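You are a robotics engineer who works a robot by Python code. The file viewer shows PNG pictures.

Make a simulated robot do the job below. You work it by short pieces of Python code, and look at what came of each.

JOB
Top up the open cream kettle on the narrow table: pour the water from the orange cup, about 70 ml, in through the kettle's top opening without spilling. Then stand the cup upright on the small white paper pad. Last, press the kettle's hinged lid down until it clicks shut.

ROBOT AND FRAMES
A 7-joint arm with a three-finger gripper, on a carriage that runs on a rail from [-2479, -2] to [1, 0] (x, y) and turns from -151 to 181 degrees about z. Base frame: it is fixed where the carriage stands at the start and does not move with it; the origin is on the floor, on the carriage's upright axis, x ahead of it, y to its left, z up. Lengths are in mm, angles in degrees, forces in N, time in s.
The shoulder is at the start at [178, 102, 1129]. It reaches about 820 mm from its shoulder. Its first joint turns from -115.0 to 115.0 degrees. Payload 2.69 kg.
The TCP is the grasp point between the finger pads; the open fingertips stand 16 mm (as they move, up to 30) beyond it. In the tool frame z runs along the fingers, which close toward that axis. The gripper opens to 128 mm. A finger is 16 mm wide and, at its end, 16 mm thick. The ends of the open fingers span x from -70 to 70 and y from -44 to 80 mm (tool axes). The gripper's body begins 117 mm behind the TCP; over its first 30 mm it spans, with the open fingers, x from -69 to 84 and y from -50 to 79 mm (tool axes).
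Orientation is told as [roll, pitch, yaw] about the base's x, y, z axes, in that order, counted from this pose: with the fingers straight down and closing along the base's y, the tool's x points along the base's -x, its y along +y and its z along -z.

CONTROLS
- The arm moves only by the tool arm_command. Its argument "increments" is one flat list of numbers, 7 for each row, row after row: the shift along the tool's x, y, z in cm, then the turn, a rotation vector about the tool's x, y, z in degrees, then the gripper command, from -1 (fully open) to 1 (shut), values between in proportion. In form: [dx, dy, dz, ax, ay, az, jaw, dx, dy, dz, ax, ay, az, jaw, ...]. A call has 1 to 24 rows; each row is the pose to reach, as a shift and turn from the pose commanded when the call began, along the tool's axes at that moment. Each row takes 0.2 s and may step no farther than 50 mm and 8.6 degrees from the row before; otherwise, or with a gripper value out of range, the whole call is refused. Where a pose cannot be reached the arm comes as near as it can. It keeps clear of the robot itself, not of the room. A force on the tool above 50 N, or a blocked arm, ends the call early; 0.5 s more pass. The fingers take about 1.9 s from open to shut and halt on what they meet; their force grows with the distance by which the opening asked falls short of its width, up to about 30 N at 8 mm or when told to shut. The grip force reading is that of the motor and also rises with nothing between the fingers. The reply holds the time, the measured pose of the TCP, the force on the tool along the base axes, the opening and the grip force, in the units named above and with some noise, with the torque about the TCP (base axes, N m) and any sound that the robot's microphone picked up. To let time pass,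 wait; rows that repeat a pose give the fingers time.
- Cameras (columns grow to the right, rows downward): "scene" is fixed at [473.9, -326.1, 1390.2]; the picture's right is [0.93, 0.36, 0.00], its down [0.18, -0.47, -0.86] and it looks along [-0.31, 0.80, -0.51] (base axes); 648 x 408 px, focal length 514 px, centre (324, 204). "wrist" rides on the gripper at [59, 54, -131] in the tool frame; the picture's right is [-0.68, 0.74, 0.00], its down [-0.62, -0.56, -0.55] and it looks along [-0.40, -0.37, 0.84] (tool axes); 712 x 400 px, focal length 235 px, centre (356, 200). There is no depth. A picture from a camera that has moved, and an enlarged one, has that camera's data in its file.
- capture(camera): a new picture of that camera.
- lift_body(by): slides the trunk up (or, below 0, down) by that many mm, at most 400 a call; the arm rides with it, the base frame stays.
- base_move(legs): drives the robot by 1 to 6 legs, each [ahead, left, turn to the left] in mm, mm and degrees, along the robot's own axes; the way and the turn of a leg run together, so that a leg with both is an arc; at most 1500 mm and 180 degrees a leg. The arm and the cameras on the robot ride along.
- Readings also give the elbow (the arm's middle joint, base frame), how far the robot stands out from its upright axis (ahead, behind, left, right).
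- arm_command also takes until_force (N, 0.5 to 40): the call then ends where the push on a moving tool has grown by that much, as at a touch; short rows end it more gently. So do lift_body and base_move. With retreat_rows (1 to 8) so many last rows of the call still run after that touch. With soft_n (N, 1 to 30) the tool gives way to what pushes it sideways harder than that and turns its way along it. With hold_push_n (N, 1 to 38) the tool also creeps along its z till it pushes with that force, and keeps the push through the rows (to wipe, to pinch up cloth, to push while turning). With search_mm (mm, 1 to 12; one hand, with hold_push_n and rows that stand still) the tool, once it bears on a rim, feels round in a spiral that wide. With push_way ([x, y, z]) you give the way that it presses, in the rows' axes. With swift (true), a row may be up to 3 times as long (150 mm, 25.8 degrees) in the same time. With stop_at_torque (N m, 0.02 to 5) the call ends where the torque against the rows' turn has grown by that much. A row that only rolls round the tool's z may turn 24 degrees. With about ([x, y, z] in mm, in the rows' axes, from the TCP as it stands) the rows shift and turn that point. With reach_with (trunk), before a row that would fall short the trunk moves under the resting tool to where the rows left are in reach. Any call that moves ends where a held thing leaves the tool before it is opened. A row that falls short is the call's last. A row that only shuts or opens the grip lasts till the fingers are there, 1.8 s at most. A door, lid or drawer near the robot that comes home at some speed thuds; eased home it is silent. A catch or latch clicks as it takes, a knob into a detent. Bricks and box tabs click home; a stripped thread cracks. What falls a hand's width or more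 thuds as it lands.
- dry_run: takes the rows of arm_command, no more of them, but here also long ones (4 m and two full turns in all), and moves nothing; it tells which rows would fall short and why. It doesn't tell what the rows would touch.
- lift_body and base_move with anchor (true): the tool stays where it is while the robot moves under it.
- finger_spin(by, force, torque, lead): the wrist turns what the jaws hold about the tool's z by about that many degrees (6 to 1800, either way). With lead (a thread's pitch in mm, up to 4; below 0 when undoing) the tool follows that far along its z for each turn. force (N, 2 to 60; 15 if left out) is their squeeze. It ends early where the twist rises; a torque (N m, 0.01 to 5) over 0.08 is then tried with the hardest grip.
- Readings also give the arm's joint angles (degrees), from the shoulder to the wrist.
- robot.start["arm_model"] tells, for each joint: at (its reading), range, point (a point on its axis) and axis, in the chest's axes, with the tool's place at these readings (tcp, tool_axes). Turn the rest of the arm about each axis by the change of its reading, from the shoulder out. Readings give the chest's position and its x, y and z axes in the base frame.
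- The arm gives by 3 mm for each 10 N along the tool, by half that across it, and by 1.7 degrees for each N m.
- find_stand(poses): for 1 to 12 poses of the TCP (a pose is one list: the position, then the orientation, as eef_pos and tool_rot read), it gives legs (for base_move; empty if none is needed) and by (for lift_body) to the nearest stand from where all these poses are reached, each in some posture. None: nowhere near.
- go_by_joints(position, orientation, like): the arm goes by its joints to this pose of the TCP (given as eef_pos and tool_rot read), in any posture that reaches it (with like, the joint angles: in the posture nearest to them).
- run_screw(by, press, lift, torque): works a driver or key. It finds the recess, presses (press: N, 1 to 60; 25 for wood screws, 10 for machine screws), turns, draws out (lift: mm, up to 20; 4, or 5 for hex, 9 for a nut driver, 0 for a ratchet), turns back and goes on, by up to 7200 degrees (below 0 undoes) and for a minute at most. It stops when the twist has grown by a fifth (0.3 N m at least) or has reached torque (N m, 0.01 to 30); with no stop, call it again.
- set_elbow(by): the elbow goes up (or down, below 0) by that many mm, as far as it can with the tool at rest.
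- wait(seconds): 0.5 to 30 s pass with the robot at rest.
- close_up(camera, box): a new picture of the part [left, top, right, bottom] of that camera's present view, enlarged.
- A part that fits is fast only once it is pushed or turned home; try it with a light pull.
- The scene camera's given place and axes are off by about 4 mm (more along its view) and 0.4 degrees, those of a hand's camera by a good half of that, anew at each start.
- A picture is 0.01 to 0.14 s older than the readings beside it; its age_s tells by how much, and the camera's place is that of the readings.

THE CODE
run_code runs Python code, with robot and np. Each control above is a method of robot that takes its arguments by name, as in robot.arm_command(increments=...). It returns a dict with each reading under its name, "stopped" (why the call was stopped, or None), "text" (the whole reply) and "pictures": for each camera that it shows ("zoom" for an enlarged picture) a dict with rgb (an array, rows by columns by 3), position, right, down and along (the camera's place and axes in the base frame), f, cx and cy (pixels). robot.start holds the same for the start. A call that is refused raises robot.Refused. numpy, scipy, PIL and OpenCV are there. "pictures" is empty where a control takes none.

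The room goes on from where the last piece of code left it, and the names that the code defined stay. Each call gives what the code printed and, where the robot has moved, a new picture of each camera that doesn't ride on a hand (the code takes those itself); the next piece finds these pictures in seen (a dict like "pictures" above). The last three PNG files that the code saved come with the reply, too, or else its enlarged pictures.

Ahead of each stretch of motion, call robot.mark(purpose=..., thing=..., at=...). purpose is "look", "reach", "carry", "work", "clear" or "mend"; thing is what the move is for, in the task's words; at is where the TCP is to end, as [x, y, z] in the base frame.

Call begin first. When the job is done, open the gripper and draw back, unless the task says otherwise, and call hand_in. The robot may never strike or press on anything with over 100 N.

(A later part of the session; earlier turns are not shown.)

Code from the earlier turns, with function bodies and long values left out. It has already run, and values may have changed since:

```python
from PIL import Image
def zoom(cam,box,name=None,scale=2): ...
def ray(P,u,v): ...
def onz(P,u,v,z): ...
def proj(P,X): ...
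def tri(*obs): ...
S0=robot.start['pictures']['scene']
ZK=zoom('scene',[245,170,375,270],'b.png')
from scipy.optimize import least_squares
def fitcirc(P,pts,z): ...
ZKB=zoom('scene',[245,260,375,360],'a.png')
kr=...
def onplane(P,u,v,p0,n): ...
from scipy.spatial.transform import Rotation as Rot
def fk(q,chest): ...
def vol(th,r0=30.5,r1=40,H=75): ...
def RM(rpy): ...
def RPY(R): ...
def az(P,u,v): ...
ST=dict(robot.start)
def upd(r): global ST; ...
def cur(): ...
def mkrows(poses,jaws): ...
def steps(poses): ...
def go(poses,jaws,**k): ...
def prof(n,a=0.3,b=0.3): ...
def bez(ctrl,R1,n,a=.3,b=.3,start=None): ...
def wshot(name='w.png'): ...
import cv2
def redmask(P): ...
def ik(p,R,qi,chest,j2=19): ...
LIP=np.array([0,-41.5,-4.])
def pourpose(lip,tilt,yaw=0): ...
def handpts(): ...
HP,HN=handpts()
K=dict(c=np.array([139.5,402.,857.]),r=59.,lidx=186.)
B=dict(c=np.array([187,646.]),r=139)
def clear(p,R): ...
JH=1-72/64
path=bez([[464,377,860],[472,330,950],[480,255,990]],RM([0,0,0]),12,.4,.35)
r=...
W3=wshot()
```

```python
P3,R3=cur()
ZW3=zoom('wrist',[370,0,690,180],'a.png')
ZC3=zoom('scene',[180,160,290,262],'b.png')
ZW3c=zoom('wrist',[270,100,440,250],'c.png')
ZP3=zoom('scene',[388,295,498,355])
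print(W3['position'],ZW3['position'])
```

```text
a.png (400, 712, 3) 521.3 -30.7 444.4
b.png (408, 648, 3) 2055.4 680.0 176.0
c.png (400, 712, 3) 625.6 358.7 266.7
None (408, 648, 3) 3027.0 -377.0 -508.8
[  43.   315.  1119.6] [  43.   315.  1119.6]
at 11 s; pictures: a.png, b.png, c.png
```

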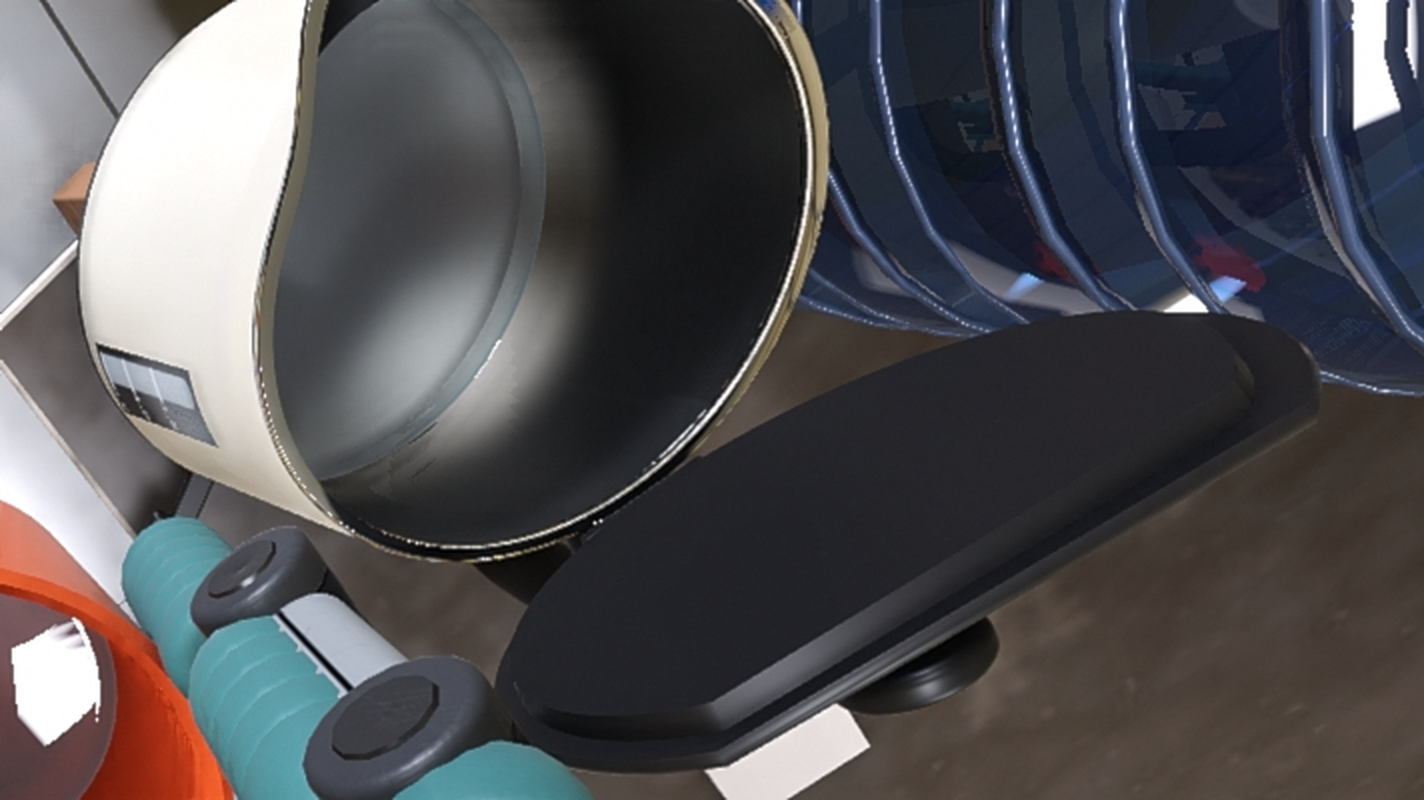

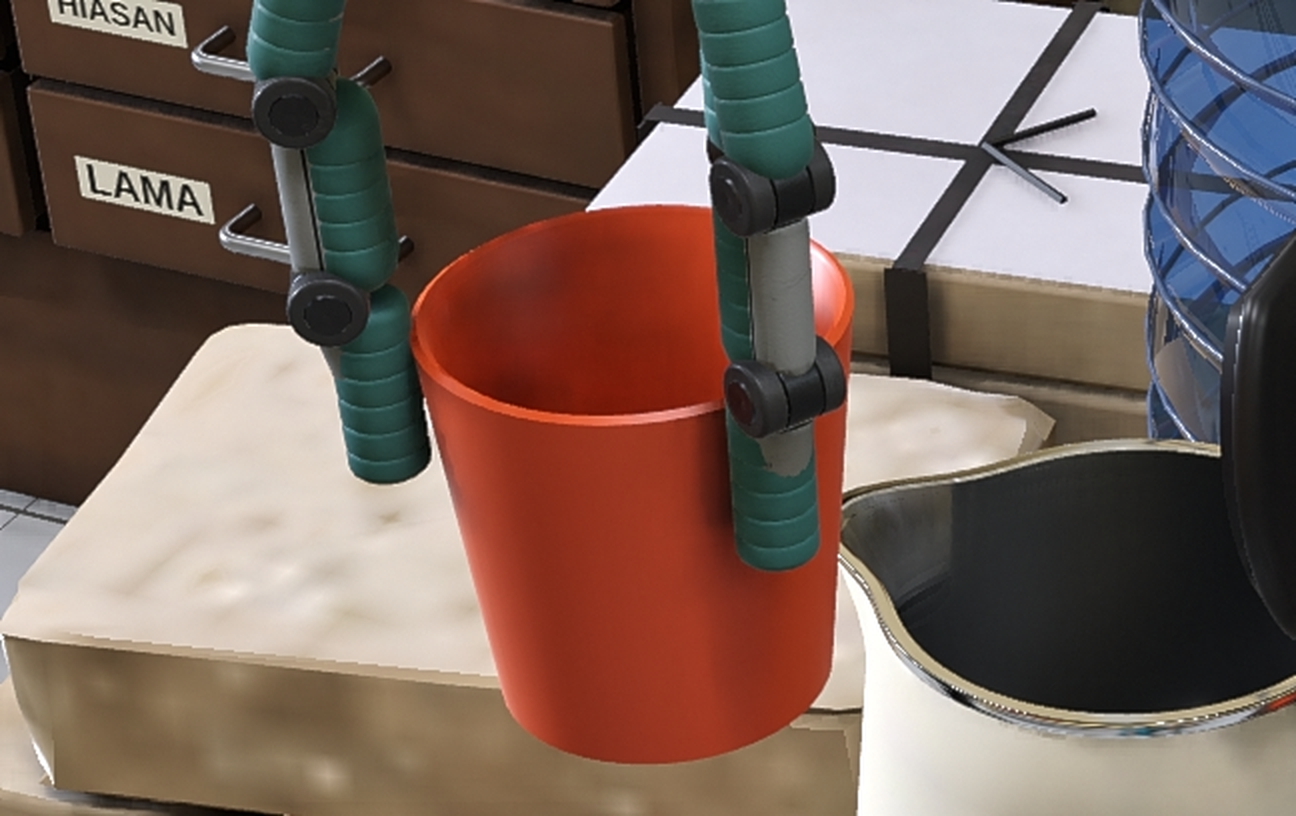

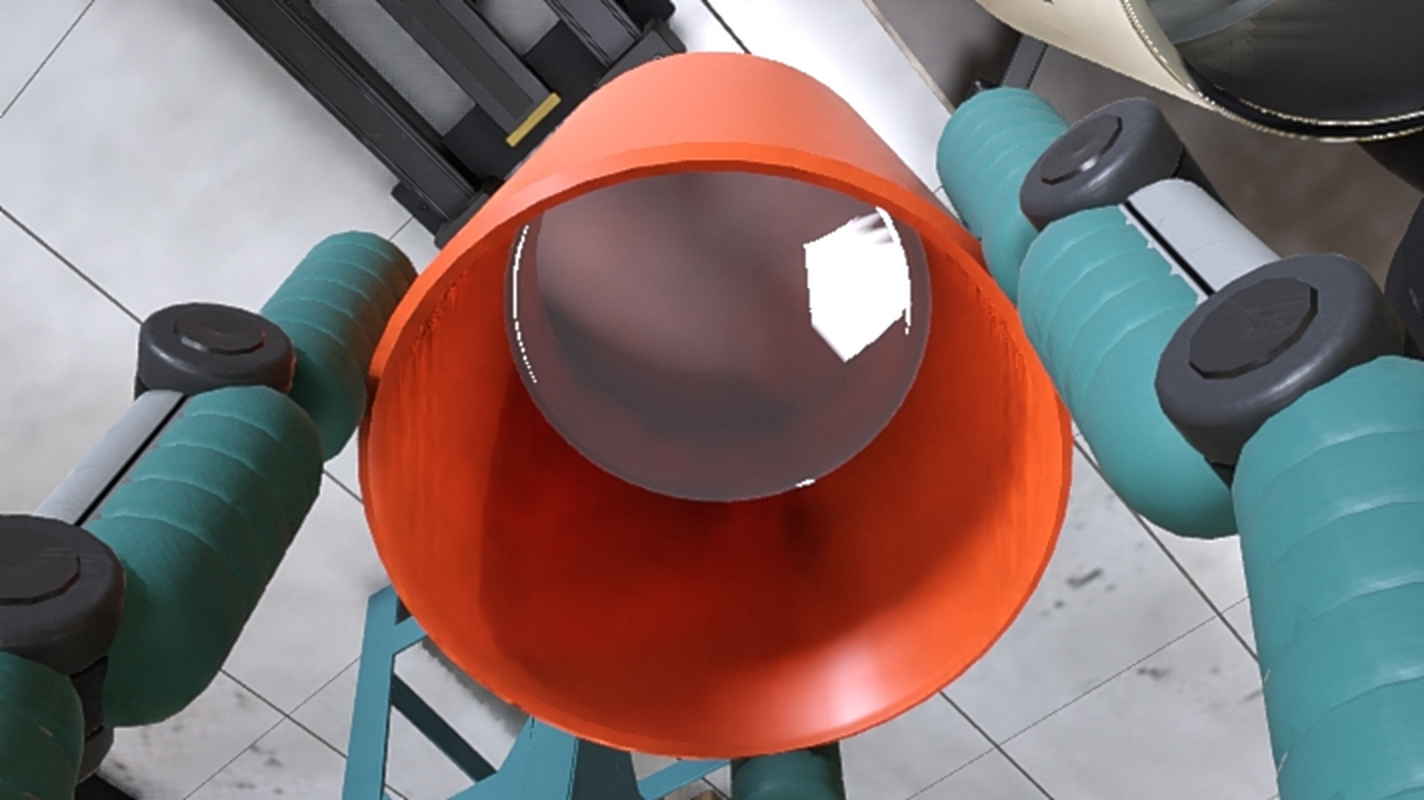

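```python
krw=np.array([(263,340),(272,410),(300,475),(345,523),(400,547),(470,553),(540,540),(600,515),(670,460),(730,395),(785,305),(812,220),(818,130),(800,55),(770,5)])/2
for z in range(845,870,4): print(z,fitcirc(ZW3,krw,z),fitcirc(ZK,kr,z))
c3=np.array([(412,330),(425,288),(470,250),(540,220),(620,206),(700,208),(830,255),(853,300),(700,416),(620,425),(540,418),(470,397),(425,362)])/2
c3w=np.array([(360,460),(372,540),(420,625),(500,697),(600,741),(720,758),(840,740),(940,693),(1020,612),(1062,520),(1072,450),(1050,355),(990,265),(410,295),(720,143)])/2
for z in range(986,1000,2): print(z,fitcirc(ZC3,c3,z),fitcirc(ZW3c,c3w,z))
c3b=np.array([(520,725),(560,748),(610,761),(660,764),(720,757),(780,735),(815,705)])/2
for z in range(904,920,3): print('bottom',z,fitcirc(ZC3,c3b,z))
print(P3,fk(np.array(ST['joint angles']),np.zeros(3))[0]@np.array(ST['chest axes'])+ST['chest position'])
print('lid near',tri((ZK,645/2,222/2),(ZW3,722/2,762/2)))
print('lid far',tri((ZK,793/2,52/2),(ZW3,1318/2,412/2)))
print('table corner',tri((ZKB,162/2,643/2),(W3,731/2,152/2)))
print('gauge',tri((ZKB,326/2,79/2),(ZW3,190/2,371/2)),tri((ZKB,406/2,113/2),(ZW3,218/2,446/2)))
```

```text
845 (array([145.34, 404.19]), np.float64(60.02900603868293), np.float64(0.28161064239498634)) (array([127.83, 414.18]), np.float64(60.46622779339047), np.float64(0.22017349714584472))
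849 (array([143.85, 402.89]), np.float64(59.154584974771325), np.float64(0.2775085208741691)) (array([130.37, 408.75]), np.float64(60.022601764092585), np.float64(0.21855813766566926))
853 (array([142.36, 401.59]), np.float64(58.28016391085481), np.float64(0.27340639935332983)) (array([132.9 , 403.32]), np.float64(59.57897573479384), np.float64(0.216942778185489))
857 (array([140.87, 400.29]), np.float64(57.40574284693925), np.float64(0.269304277832505)) (array([135.44, 397.88]), np.float64(59.13534970549669), np.float64(0.21532741870532587))
861 (array([139.38, 398.99]), np.float64(56.531321783027), np.float64(0.2652021563116747)) (array([137.98, 392.45]), np.float64(58.691723676198414), np.float64(0.2137120592251779))
865 (array([137.89, 397.69]), np.float64(55.6569007191117), np.float64(0.2611000347908505)) (array([140.52, 387.02]), np.float64(58.24809764689952), np.float64(0.2120966997449981))
869 (array([136.4 , 396.39]), np.float64(54.7824796551961), np.float64(0.25699791327001553)) (array([143.06, 381.59]), np.float64(57.80447161760047), np.float64(0.21048134026483117))
986 (array([ 87.79, 273.98]), np.float64(42.97164280071128), np.float64(0.7084376322666036)) (array([104.63, 259.25]), np.float64(44.22097288181862), np.float64(0.22706976989594332))
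988 (array([ 89.7 , 271.01]), np.float64(42.75901715597309), np.float64(0.7049322506125825)) (array([103.71, 260.08]), np.float64(43.55898226981422), np.float64(0.2236705218436088))
990 (array([ 91.61, 268.04]), np.float64(42.54639151123508), np.float64(0.701426868958541)) (array([102.78, 260.92]), np.float64(42.89699165781192), np.float64(0.220271273791273))
992 (array([ 93.52, 265.07]), np.float64(42.333765866496385), np.float64(0.6979214873044922)) (array([101.86, 261.75]), np.float64(42.2350010458087), np.float64(0.21687202573893866))
994 (array([ 95.43, 262.1 ]), np.float64(42.121140221757), np.float64(0.6944161056504095)) (array([100.94, 262.58]), np.float64(41.57301043380505), np.float64(0.21347277768660325))
996 (array([ 97.34, 259.13]), np.float64(41.90851457701865), np.float64(0.6909107239963724)) (array([100.02, 263.42]), np.float64(40.911019821801304), np.float64(0.21007352963426815))
998 (array([ 99.26, 256.16]), np.float64(41.69588893241327), np.float64(0.6874053423438163)) (array([ 99.09, 264.25]), np.float64(40.24902920979781), np.float64(0.20667428158193868))
bottom 904 (array([ 90.74, 270.3 ]), np.float64(34.36624920393185), np.float64(0.378657923508889))
bottom 907 (array([ 93.1 , 266.62]), np.float64(34.15419912655683), np.float64(0.37632149041468493))
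bottom 910 (array([ 95.47, 262.94]), np.float64(33.94214904917253), np.float64(0.373985057320495))
bottom 913 (array([ 97.83, 259.26]), np.float64(33.730098971785246), np.float64(0.37164862422635647))
bottom 916 (array([100.19, 255.58]), np.float64(33.51804889439547), np.float64(0.369312191132321))
bottom 919 (array([102.56, 251.9 ]), np.float64(33.305998816996706), np.float64(0.36697575803832655))
[103.7 261.3 990.2] [104.55 261.02 988.97]
lid near (array([184.02, 357.98, 965.19]), [np.float64(1.8578252820260481), np.float64(1.8578252820258434)])
lid far (array([185.18, 437.72, 965.14]), [np.float64(1.0293471916504326), np.float64(1.0293471916506174)])
table corner (array([ 84.07, 295.5 , 662.29]), [np.float64(3.427974807311111), np.float64(3.4279748073110916)])
gauge (array([114.13, 337.95, 807.98]), [np.float64(3.055946747068803), np.float64(3.055946747068925)]) (array([135.57, 333.34, 807.76]), [np.float64(2.555443130350322), np.float64(2.555443130350209)])
at 11 s; pictures: none, as the robot has not moved
```

```python
print([az(ZW3,u/2,v/2) for u,v in [(900,329),(970,336),(1330,382),(1424,396)]])
so=np.array(S0['position'][:2]); wo=np.array(ZW3['position'][:2])+[2,-1]
def nrm(a): a=np.radians(a); return np.array([-np.sin(a),np.cos(a)])
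aw=az(ZW3,1424/2,396/2)
so2=so+[8.6,-1]
A=np.array([np.r_[nrm(114.62),1],np.r_[nrm(99.0),-1],np.r_[nrm(aw),-1]]); b=np.array([nrm(114.62)@so2,nrm(99.0)@so2,nrm(aw)@wo])
sol=np.linalg.solve(A,b);print('bottle',sol)
B=dict(c=sol[:2],r=sol[2]); K=dict(c=np.array([143.5,400,855.]),r=59.)
def clear(p,R):
    X=HP[:,:3]@R.T+p; rad=HP[:,3]; out={}
    rho=np.linalg.norm(X[:,:2]-K['c'][:2],axis=1)
    d=np.hypot(rho-K['r'],np.maximum(X[:,2]-K['c'][2],0))-2.5-rad; out['rim']=(round(d.min()),HN[d.argmin()])
    e=np.array([-np.cos(np.radians(80)),0,np.sin(np.radians(80))]); n=np.array([e[2],0,-e[0]]); Y=X-np.array([183,399,964.])
    yz=np.hypot(np.maximum(abs(Y[:,1])-58,0),np.maximum(Y@e,0)); dx=np.maximum(np.maximum(-Y@n,Y@n-30),0)
    d=np.hypot(yz,dx)-rad; out['lid']=(round(d.min()),HN[d.argmin()])
    d=np.linalg.norm(X[:,:2]-B['c'],axis=1)-B['r']-rad; out['bottle']=(round(d.min()),HN[d.argmin()])
    return {k:(a,str(b)) for k,(a,b) in out.items()}
def pourpose(lip,tilt,yaw=0,psi=-12):
    Rc=Rot.from_euler('xz',[tilt,yaw],degrees=True).as_matrix()
    R=Rc@RM([0,0,psi]); return (np.array(lip,float)-Rc@np.array([0,-41.,4]),R)
TT=[40,50,56,65,75,85,102]
LZ=[922,912,905,896,889,886,888]
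LY=[398,401,402,404,408,410,410]
def lipat(t,x=123): return [x,np.interp(t,TT,LY),np.interp(t,TT,LZ)]
for yaw in (-5,0,5,10):
    print(yaw)
    for t in TT: print('   ',t,clear(*pourpose(lipat(t),t,yaw)))
```

```text
[np.float64(41.798938992325986), np.float64(41.904479836867786), np.float64(41.939689522279096), np.float64(41.8827592395996)]
bottle [193.49 629.55 135.8 ]
-5
    40 {'rim': (6, 'cup'), 'lid': (8, 'f210'), 'bottle': (-2, 'cup')}
    50 {'rim': (13, 'cup'), 'lid': (11, 'f210'), 'bottle': (-6, 'cup')}
    56 {'rim': (15, 'cup'), 'lid': (13, 'f210'), 'bottle': (-6, 'cup')}
    65 {'rim': (18, 'cup'), 'lid': (16, 'f210'), 'bottle': (-5, 'cup')}
    75 {'rim': (23, 'cup'), 'lid': (18, 'f210'), 'bottle': (-3, 'cup')}
    85 {'rim': (25, 'f210'), 'lid': (19, 'f210'), 'bottle': (3, 'cup')}
    102 {'rim': (13, 'f210'), 'lid': (19, 'f210'), 'bottle': (14, 'cup')}
0
    40 {'rim': (6, 'cup'), 'lid': (5, 'f210'), 'bottle': (0, 'cup')}
    50 {'rim': (13, 'cup'), 'lid': (8, 'f210'), 'bottle': (-4, 'cup')}
    56 {'rim': (16, 'cup'), 'lid': (9, 'f210'), 'bottle': (-4, 'cup')}
    65 {'rim': (19, 'cup'), 'lid': (12, 'f210'), 'bottle': (-4, 'cup')}
    75 {'rim': (23, 'cup'), 'lid': (15, 'f210'), 'bottle': (-3, 'cup')}
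    85 {'rim': (25, 'f210'), 'lid': (17, 'f210'), 'bottle': (2, 'cup')}
    102 {'rim': (14, 'f210'), 'lid': (18, 'f210'), 'bottle': (14, 'cup')}
5
    40 {'rim': (7, 'cup'), 'lid': (2, 'f210'), 'bottle': (3, 'cup')}
    50 {'rim': (14, 'cup'), 'lid': (5, 'f210'), 'bottle': (-1, 'cup')}
    56 {'rim': (16, 'cup'), 'lid': (6, 'f210'), 'bottle': (-2, 'cup')}
    65 {'rim': (19, 'cup'), 'lid': (9, 'f210'), 'bottle': (-2, 'cup')}
    75 {'rim': (23, 'cup'), 'lid': (11, 'f210'), 'bottle': (-2, 'cup')}
    85 {'rim': (26, 'f210'), 'lid': (13, 'f210'), 'bottle': (2, 'cup')}
    102 {'rim': (14, 'f210'), 'lid': (15, 'f210'), 'bottle': (14, 'cup')}
10
    40 {'rim': (7, 'cup'), 'lid': (0, 'f210'), 'bottle': (7, 'cup')}
    50 {'rim': (15, 'cup'), 'lid': (2, 'f210'), 'bottle': (2, 'cup')}
    56 {'rim': (17, 'cup'), 'lid': (3, 'f210'), 'bottle': (1, 'cup')}
    65 {'rim': (20, 'cup'), 'lid': (5, 'f210'), 'bottle': (1, 'cup')}
    75 {'rim': (24, 'cup'), 'lid': (7, 'f210'), 'bottle': (0, 'cup')}
    85 {'rim': (26, 'f210'), 'lid': (9, 'f210'), 'bottle': (3, 'cup')}
    102 {'rim': (14, 'f210'), 'lid': (11, 'f210'), 'bottle': (14, 'cup')}
at 11 s; pictures: none, as the robot has not moved
```

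```python
print(clear(*pourpose([120,390,905],56,0)))
def margin(lip,yaw):
    d=np.array([np.sin(np.radians(yaw)),-np.cos(np.radians(yaw))]); s=np.array([-d[1],d[0]])
    return min(55.5-np.linalg.norm(np.array(lip[:2])+d*a+s*b-K['c'][:2]) for a in (-3,28) for b in (-4,4))
for psi in (0,-12,-20):
  for yaw in (-30,-15,0,10,20,30):
    out=[]
    for t,z in ((58,902),(68,892),(80,888)):
        c=[(margin([x,y],yaw),x,y) for x in range(96,144,2) for y in range(376,420,2)]; c.sort(reverse=True)
        for m,x,y in c:
            cl=clear(*pourpose([x,y,z],t,yaw,psi))
            if min(v[0] for v in cl.values())>=7: out.append((t,round(m),x,y));break
    print(psi,yaw,out)
ww=np.array([(505,280),(515,365),(560,435),(630,483),(720,502),(810,485),(880,435),(920,365),(932,290)])/2
for z in range(925,945,3): print(z,fitcirc(ZW3c,ww,z))
print([(t,round(vol(t,30.5,39,78))) for t in (45,50,55,60,65,70,75,80,85)])
```

```text
{'rim': (10, 'cup'), 'lid': (12, 'f210'), 'bottle': (8, 'cup')}
0 -30 [(58, -2, 112, 392), (68, 0, 112, 396), (80, 5, 114, 404)]
0 -15 [(58, 5, 122, 388), (68, 11, 126, 392), (80, 18, 128, 400)]
0 0 [(58, 9, 118, 392), (68, 12, 118, 396), (80, 19, 122, 402)]
0 10 [(58, 15, 112, 402), (68, 17, 114, 402), (80, 21, 116, 406)]
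0 20 [(58, 15, 108, 402), (68, 14, 108, 398), (80, 15, 108, 402)]
0 30 [(58, 7, 100, 400), (68, 4, 98, 388), (80, 5, 100, 388)]
-12 -30 [(58, -2, 112, 392), (68, 0, 112, 396), (80, 5, 114, 404)]
-12 -15 [(58, 8, 132, 384), (68, 13, 132, 390), (80, 21, 132, 400)]
-12 0 [(58, 11, 124, 390), (68, 15, 128, 392), (80, 22, 132, 398)]
-12 10 [(58, 17, 118, 398), (68, 19, 122, 398), (80, 24, 122, 404)]
-12 20 [(58, 17, 110, 402), (68, 19, 114, 400), (80, 23, 116, 404)]
-12 30 [(58, 7, 100, 400), (68, 8, 102, 390), (80, 11, 104, 394)]
-20 -30 [(58, -2, 112, 392), (68, 0, 112, 396), (80, 5, 114, 404)]
-20 -15 [(58, 8, 132, 384), (68, 13, 132, 390), (80, 21, 132, 400)]
-20 0 [(58, 12, 130, 388), (68, 16, 136, 390), (80, 24, 138, 398)]
-20 10 [(58, 17, 126, 394), (68, 20, 128, 396), (80, 25, 130, 400)]
-20 20 [(58, 21, 114, 404), (68, 25, 118, 404), (80, 26, 120, 406)]
-20 30 [(58, 11, 104, 396), (68, 11, 108, 390), (80, 16, 110, 394)]
925 (array([106.94, 257.85]), np.float64(35.69402589231356), np.float64(0.21468506599660944))
928 (array([105.96, 258.74]), np.float64(35.14375827830928), np.float64(0.21137542983055077))
931 (array([104.97, 259.62]), np.float64(34.593490664311766), np.float64(0.2080657936644617))
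934 (array([103.99, 260.5 ]), np.float64(34.04322305031664), np.float64(0.20475615749835915))
937 (array([103.  , 261.38]), np.float64(33.4929554367081), np.float64(0.2014465213285575))
940 (array([102.01, 262.26]), np.float64(32.94268782274353), np.float64(0.1981368851621514))
943 (array([101.03, 263.14]), np.float64(32.3924202087763), np.float64(0.19482724899574558))
[(45, 138), (50, 113), (55, 87), (60, 65), (65, 45), (70, 28), (75, 14), (80, 4), (85, 0)]
at 11 s; pictures: none, as the robot has not moved
```

```python
YAW,PSI=19,-19
TT=[48,58,68,80,90,100]
LX=[112,114,116,118,119,119]
LY=[400,401,403,406,408,408]
LZ=[916,905,895,889,889,892]
from scipy.interpolate import PchipInterpolator as PC
lipf=PC(TT,np.c_[LX,LY,LZ])
def pp(t): return pourpose(lipf(t),t,YAW,PSI)
q=np.array(ST['joint angles']); ch=np.array(ST['chest position'])
pe,Re=pp(48)
app=bez([[104,330,992],[104,400,975],pe],Re,14,.35,.45)
print(steps(app).T)
for p,R in app: 
    q,e=ik(p,R,q,ch,25); print(p,clear(p,R),q.round(0))
for t in range(48,101,4):
    q,e=ik(*pp(t),q,ch,25); print(t,clear(*pp(t)),round(margin(lipf(t),YAW)),q.round(0))
print(robot.dry_run(increments=mkrows(app+[pp(t) for t in (55,62,69,76,83,90,95,100)],JH))['text'])
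```

```text
[[ 2.85  8.26 12.82 16.08 17.7  17.92 17.92 17.92 17.52 16.1  13.69 10.43
   6.53  2.22]
 [ 0.77  2.23  3.46  4.35  4.78  4.84  4.84  4.84  4.74  4.35  3.7   2.82
   1.77  0.6 ]]
[103.71 264.15 990.26] {'rim': (72, 'cup'), 'lid': (72, 'cup'), 'bottle': (173, 'f90')} [-49.  25.  24. 107. -14.  57.   8.]
[103.75 272.4  990.33] {'rim': (67, 'cup'), 'lid': (66, 'cup'), 'bottle': (166, 'f90')} [-49.  25.  24. 107. -11.  57.   5.]
[103.79 285.22 990.07] {'rim': (61, 'cup'), 'lid': (58, 'cup'), 'bottle': (155, 'f90')} [-48.  25.  25. 106.  -7.  57.   2.]
[103.83 301.28 989.15] {'rim': (56, 'cup'), 'lid': (50, 'cup'), 'bottle': (140, 'f90')} [-47.  25.  26. 105.  -1.  58.  -3.]
[103.85 318.89 987.33] {'rim': (50, 'cup'), 'lid': (44, 'cup'), 'bottle': (125, 'f90')} [-47.  25.  28. 104.   5.  58.  -8.]
[103.83 336.6  984.59] {'rim': (43, 'cup'), 'lid': (35, 'f210'), 'bottle': (110, 'f90')} [-46.  25.  29. 104.  12.  58. -13.]
[103.76 354.14 980.87] {'rim': (38, 'cup'), 'lid': (22, 'f210'), 'bottle': (96, 'f90')} [-45.  25.  32. 103.  18.  58. -19.]
[103.63 371.39 976.05] {'rim': (35, 'cup'), 'lid': (17, 'f210'), 'bottle': (77, 'cup')} [-45.  25.  34. 103.  25.  59. -25.]
[103.43 387.86 970.08] {'rim': (30, 'cup'), 'lid': (15, 'f210'), 'bottle': (59, 'cup')} [-44.  25.  37. 102.  31.  60. -31.]
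[103.14 402.44 963.25] {'rim': (24, 'cup'), 'lid': (12, 'f210'), 'bottle': (44, 'cup')} [-44.  25.  41. 102.  37.  61. -37.]
[102.8  414.17 956.19] {'rim': (19, 'cup'), 'lid': (10, 'f210'), 'bottle': (32, 'cup')} [-44.  25.  44. 101.  41.  62. -42.]
[102.46 422.45 949.85] {'rim': (19, 'cup'), 'lid': (11, 'f210'), 'bottle': (23, 'cup')} [-44.  25.  46. 100.  44.  64. -46.]
[102.2  427.22 945.4 ] {'rim': (20, 'cup'), 'lid': (12, 'f210'), 'bottle': (19, 'cup')} [-43.  25.  48. 100.  46.  65. -48.]
[102.1  428.75 943.79] {'rim': (21, 'cup'), 'lid': (13, 'f210'), 'bottle': (17, 'cup')} [-43.  25.  49. 100.  47.  65. -49.]
48 {'rim': (21, 'cup'), 'lid': (13, 'f210'), 'bottle': (17, 'cup')} 17 [-43.  25.  49. 100.  47.  65. -49.]
52 {'rim': (22, 'cup'), 'lid': (12, 'f210'), 'bottle': (16, 'cup')} 18 [-42.  25.  51. 100.  49.  69. -55.]
56 {'rim': (23, 'cup'), 'lid': (9, 'f210'), 'bottle': (15, 'cup')} 19 [-40.  25.  54.  99.  50.  72. -60.]
60 {'rim': (23, 'cup'), 'lid': (9, 'f210'), 'bottle': (14, 'cup')} 20 [-39.  25.  57.  98.  51.  77. -65.]
64 {'rim': (23, 'cup'), 'lid': (9, 'f210'), 'bottle': (13, 'cup')} 21 [-38.  25.  61.  96.  51.  81. -70.]
68 {'rim': (24, 'cup'), 'lid': (9, 'f210'), 'bottle': (13, 'cup')} 22 [-37.  25.  64.  94.  50.  86. -74.]
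72 {'rim': (25, 'cup'), 'lid': (10, 'f210'), 'bottle': (12, 'cup')} 23 [-36.  25.  68.  92.  49.  90. -77.]
76 {'rim': (26, 'cup'), 'lid': (10, 'f210'), 'bottle': (12, 'cup')} 24 [-35.  25.  72.  89.  48.  95. -80.]
80 {'rim': (27, 'f210'), 'lid': (10, 'f210'), 'bottle': (12, 'cup')} 24 [-35.  25.  75.  86.  47. 101. -83.]
84 {'rim': (27, 'f210'), 'lid': (10, 'f210'), 'bottle': (13, 'cup')} 25 [-34.  25.  79.  82.  45. 106. -86.]
88 {'rim': (24, 'f210'), 'lid': (10, 'f210'), 'bottle': (13, 'cup')} 25 [-34.  25.  83.  79.  43. 111. -89.]
92 {'rim': (22, 'f210'), 'lid': (11, 'f210'), 'bottle': (15, 'cup')} 25 [-33.  25.  87.  74.  41. 117. -92.]
96 {'rim': (19, 'f210'), 'lid': (12, 'f210'), 'bottle': (17, 'cup')} 25 [-33.  25.  90.  70.  39. 123. -94.]
100 {'rim': (16, 'f210'), 'lid': (13, 'f210'), 'bottle': (20, 'cup')} 25 [-33.  25.  94.  65.  37. 129. -97.]
every row is in reach
at 11 s; pictures: scene
```

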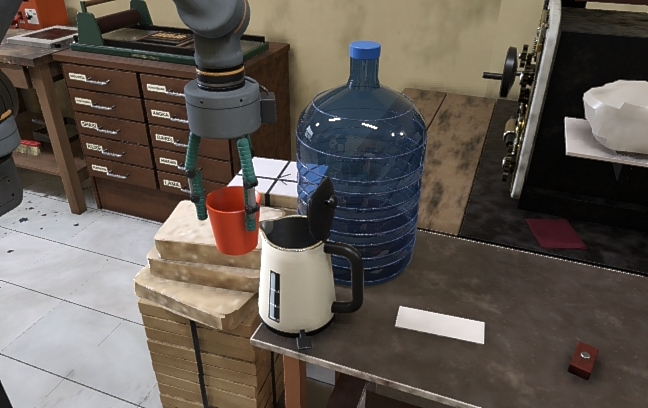

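```python
TT=[46,58,68,80,90,100]
LZ=[914,899,889,884,886,890]
LY=[401,403,404,406,408,408]
lipf=PC(TT,np.c_[LX,LY,LZ])
pe,Re=pp(46)
app=bez([[102,330,994],[100,405,980],pe],Re,14,.35,.5)
print([min(v[0] for v in clear(*a).values()) for a in app],pe,RPY(Re))
robot.mark(purpose='carry',thing='orange cup',at=[float(x) for x in pe])
r=go(app,JH)
W4=wshot()
ZK4=zoom('scene',[225,150,385,275],'a.png')
print(cur()[1]@np.array([-.40,-.37,.84]),W4['along'])
```

```text
[71, 66, 58, 50, 45, 34, 23, 20, 18, 15, 11, 12, 13, 13] [101.79 430.65 940.71] [44.4  13.54  5.55]
clock: 14.2
eef_pos: [101.5, 430.7, 942.4]
tool_rot: [44.2, 13.6, 5.5]
contact_force: [-0.2, 0.1, -1.2]
ft_torque: [0.0, 0.01, -0.01]
grip_width: 80.9
grasp_force: 28.9
joint angles: [-41.4, 22.0, 48.1, 99.8, 46.6, 62.4, -46.4]
elbow: [22.1, 188.9, 1314.5]
joints allow a turn about the tool's z of: [210.0, -120.0]
trunk travel left (down, up): [-766.0, 224.0]
robot x, y, heading: [-379.2, 0.5, 0.6]
stands out: [609.0, 2314.0, 485.0, 218.0]
chest position: [-376.3, 1.1, 1148.6]
chest axes: [[0.9999, 0.0112, -0.0002], [-0.0112, 0.9999, 0.0], [0.0002, 0.0, 1.0]]
a.png (408, 648, 3) 1677.2 386.0 176.3
[ 0.15  0.34 -0.93] [ 0.16  0.34 -0.93]
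at 15 s; pictures: scene, w.png, a.png
```

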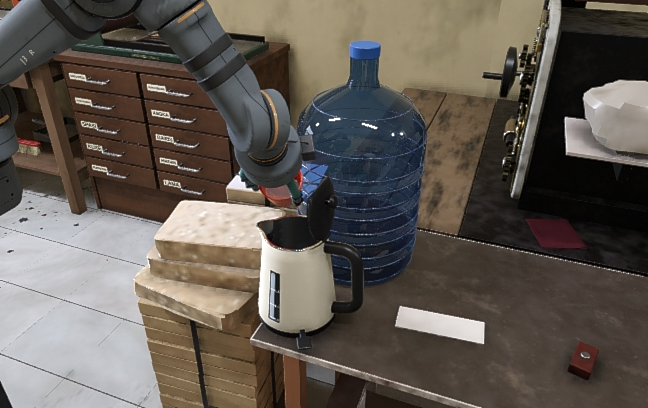

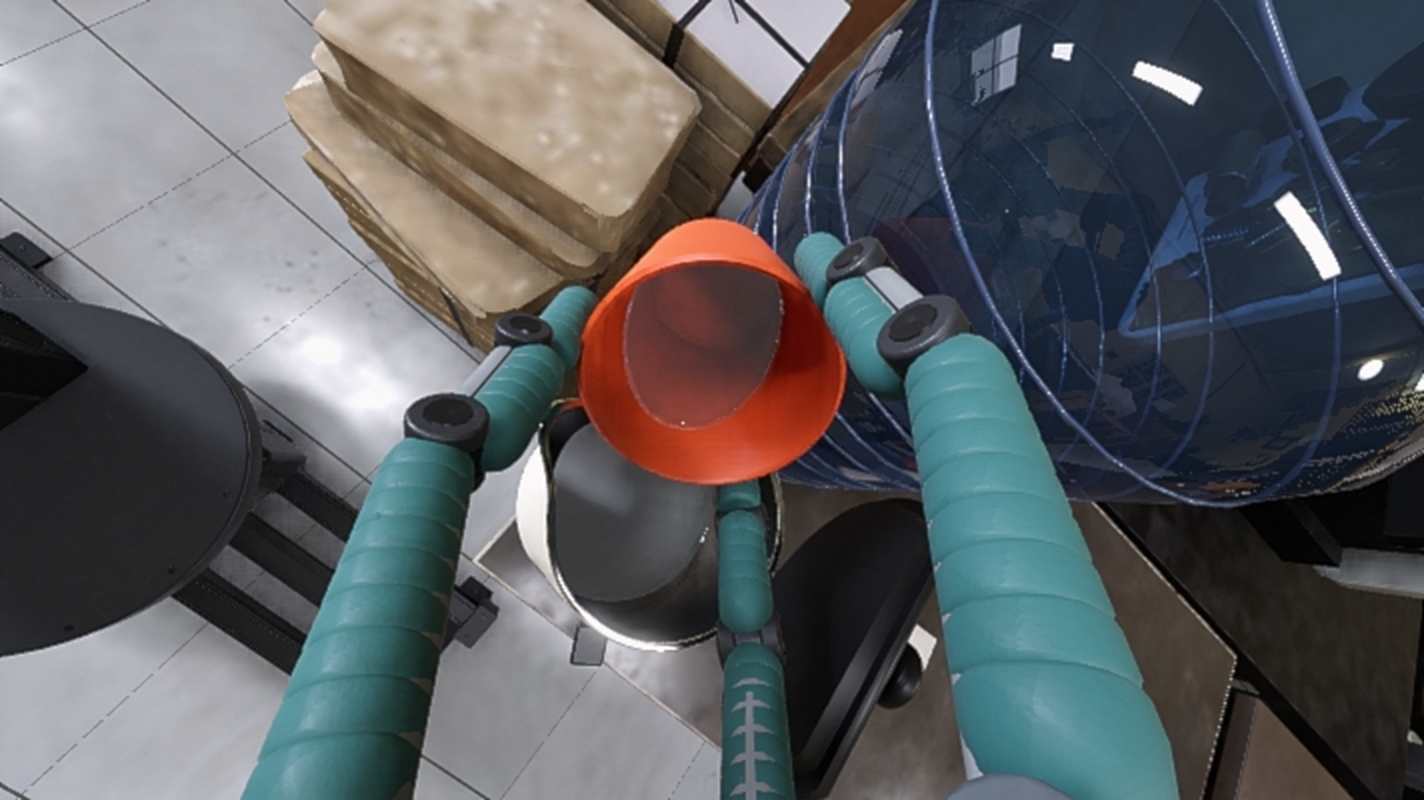

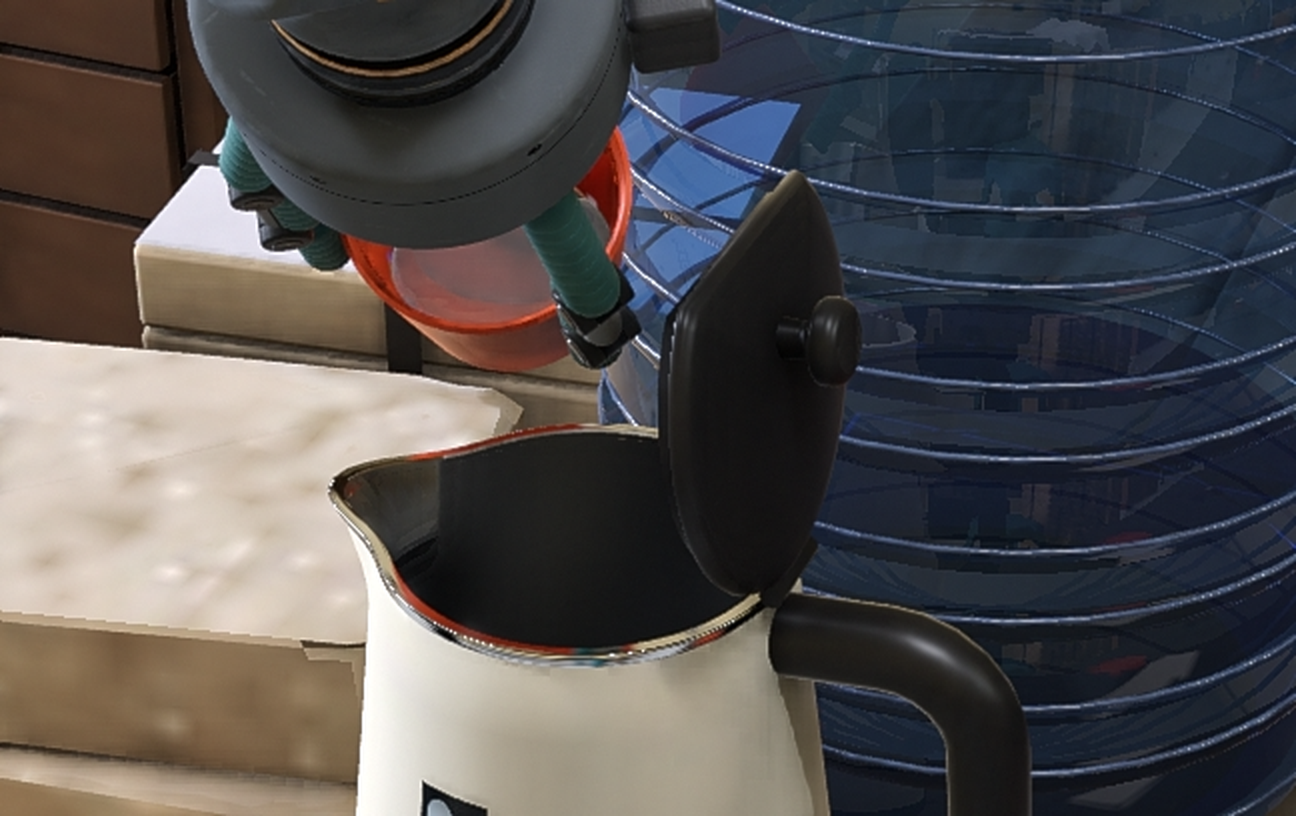

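```python
ZW4=zoom('wrist',[240,170,480,340],None)
def overlay(P,name,curves,scale=2):
    im=cv2.resize(np.ascontiguousarray(P['rgb']),None,fx=scale,fy=scale,interpolation=cv2.INTER_CUBIC)
    for X,col in curves:
        for u,v in proj(P,X)*scale: cv2.circle(im,(int(u),int(v)),2,col,-1)
    Image.fromarray(im).save(name)
aa=np.radians(np.arange(0,360,5)); circ=np.c_[np.cos(aa),np.sin(aa),0*aa]
p,R=cur()
dv=np.array([np.sin(np.radians(YAW)),-np.cos(np.radians(YAW)),0])
land=np.array([np.r_[lipf(60)[:2],855]+dv*s for s in range(0,31,5)])
cur_=[(K['c']+59*circ,(0,255,0)),(land,(255,255,0)),(p+(41.8*circ+[0,0,-4])@R.T,(0,255,255)),(np.r_[B['c'],920]+B['r']*circ[36:60],(255,0,255))]
overlay(ZW4,'a.png',cur_); overlay(W4,'b.png',cur_)
for u,v in [(745,212),(850,80),(900,492),(1200,505)]:
    a=az(W4,u/2,v/2); print(a,nrm(a)@(B['c']-W4['position'][:2]))
```

```text
None (400, 712, 3) 552.0 346.6 70.6
94.83110500620448 -136.70616303828427
94.73788225224091 -136.30930080478677
36.58511589127499 135.3663178378714
36.7945212161658 134.47162606478255
at 15 s; pictures: a.png, b.png
```

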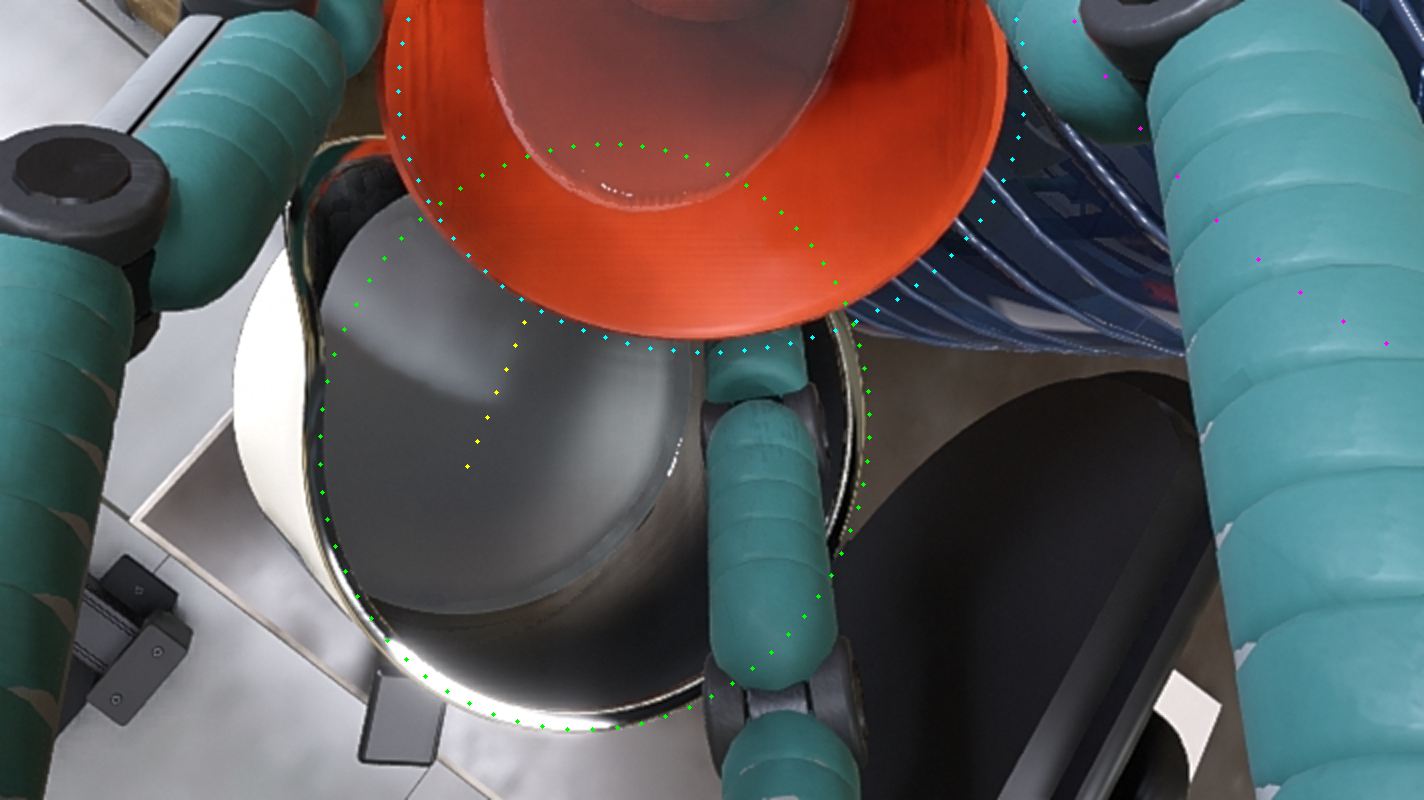

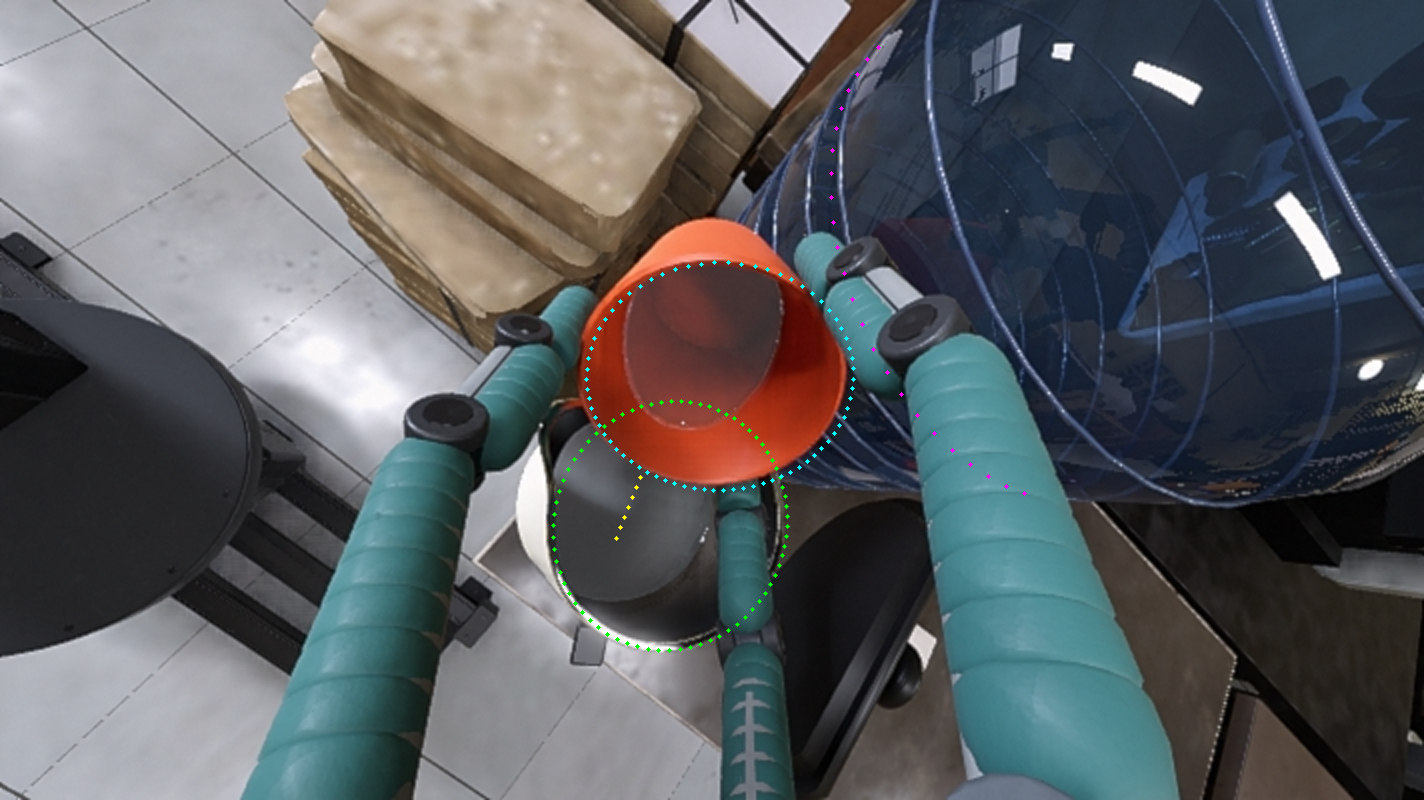

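```python
dt=np.r_[1.0,2.2,2.6,2.4,2.0,1.7,np.full(10,1.45),np.linspace(1.5,2.0,8)]
ts=46+np.cumsum(dt); print(ts)
ts2=ts[-1]+(100-ts[-1])*prof(8,.15,.4)
robot.mark(purpose='work',thing='water from the orange cup into the kettle',at=[float(x) for x in pp(100)[0]])
r=go([pp(t) for t in ts],JH)
if not r['stopped']:
    r=go([pp(t) for t in ts2],JH)
    r=upd(robot.wait(seconds=1.0))
W5=wshot()
ZK5=zoom('scene',[200,150,440,380],'a.png')
```

```text
[47.   49.2  51.8  54.2  56.2  57.9  59.35 60.8  62.25 63.7  65.15 66.6
 68.05 69.5  70.95 72.4  73.9  75.47 77.11 78.83 80.61 82.47 84.4  86.4 ]
clock: 20.1
eef_pos: [114.7, 414.3, 924.7]
tool_rot: [86.4, 18.9, 17.7]
contact_force: [-0.2, 0.7, -0.7]
ft_torque: [0.01, 0.0, -0.02]
grip_width: 80.9
grasp_force: 28.1
joint angles: [-28.3, 18.2, 82.1, 80.7, 46.4, 108.3, -88.6]
elbow: [102.2, 131.3, 1153.7]
joints allow a turn about the tool's z of: [260.0, -80.0]
trunk travel left (down, up): [-766.0, 224.0]
robot x, y, heading: [-379.2, 0.5, 0.6]
stands out: [641.0, 2314.0, 445.0, 218.0]
chest position: [-376.6, 1.0, 1148.6]
chest axes: [[0.9999, 0.0112, 0.0001], [-0.0112, 0.9999, 0.0], [-0.0001, 0.0, 1.0]]
clock: 22.1
eef_pos: [121.1, 404.1, 930.8]
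tool_rot: [100.6, 18.7, 22.7]
contact_force: [-0.6, 0.5, -0.2]
ft_torque: [0.01, 0.03, 0.02]
grip_width: 80.9
grasp_force: 28.0
joint angles: [-23.7, 12.9, 94.6, 66.3, 40.4, 127.7, -97.0]
elbow: [104.4, 124.4, 1092.1]
joints allow a turn about the tool's z of: [270.0, -70.0]
trunk travel left (down, up): [-766.0, 224.0]
robot x, y, heading: [-379.2, 0.5, 0.6]
stands out: [651.0, 2314.0, 444.0, 219.0]
chest position: [-376.5, 1.1, 1148.6]
chest axes: [[0.9999, 0.0112, -0.0001], [-0.0112, 0.9999, 0.0], [0.0001, 0.0, 1.0]]
clock: 23.1
eef_pos: [121.0, 404.3, 930.8]
tool_rot: [100.5, 18.7, 22.7]
contact_force: [-0.3, -0.2, -0.4]
mean force: [-0.13, -0.15, -0.55]
ft_torque: [-0.03, 0.02, -0.01]
grip_width: 80.9
grasp_force: 27.7
joint angles: [-23.7, 13.0, 94.5, 66.3, 40.4, 127.6, -97.0]
elbow: [105.0, 121.8, 1091.6]
trunk travel left (down, up): [-766.0, 224.0]
robot x, y, heading: [-379.2, 0.5, 0.6]
stands out: [651.0, 2314.0, 444.0, 218.0]
chest position: [-376.5, 1.1, 1148.6]
chest axes: [[0.9999, 0.0112, 0.0], [-0.0112, 0.9999, 0.0], [0.0, 0.0, 1.0]]
a.png (408, 648, 3) 911.5 331.1 95.8
at 23 s; pictures: scene, w.png, a.png
```

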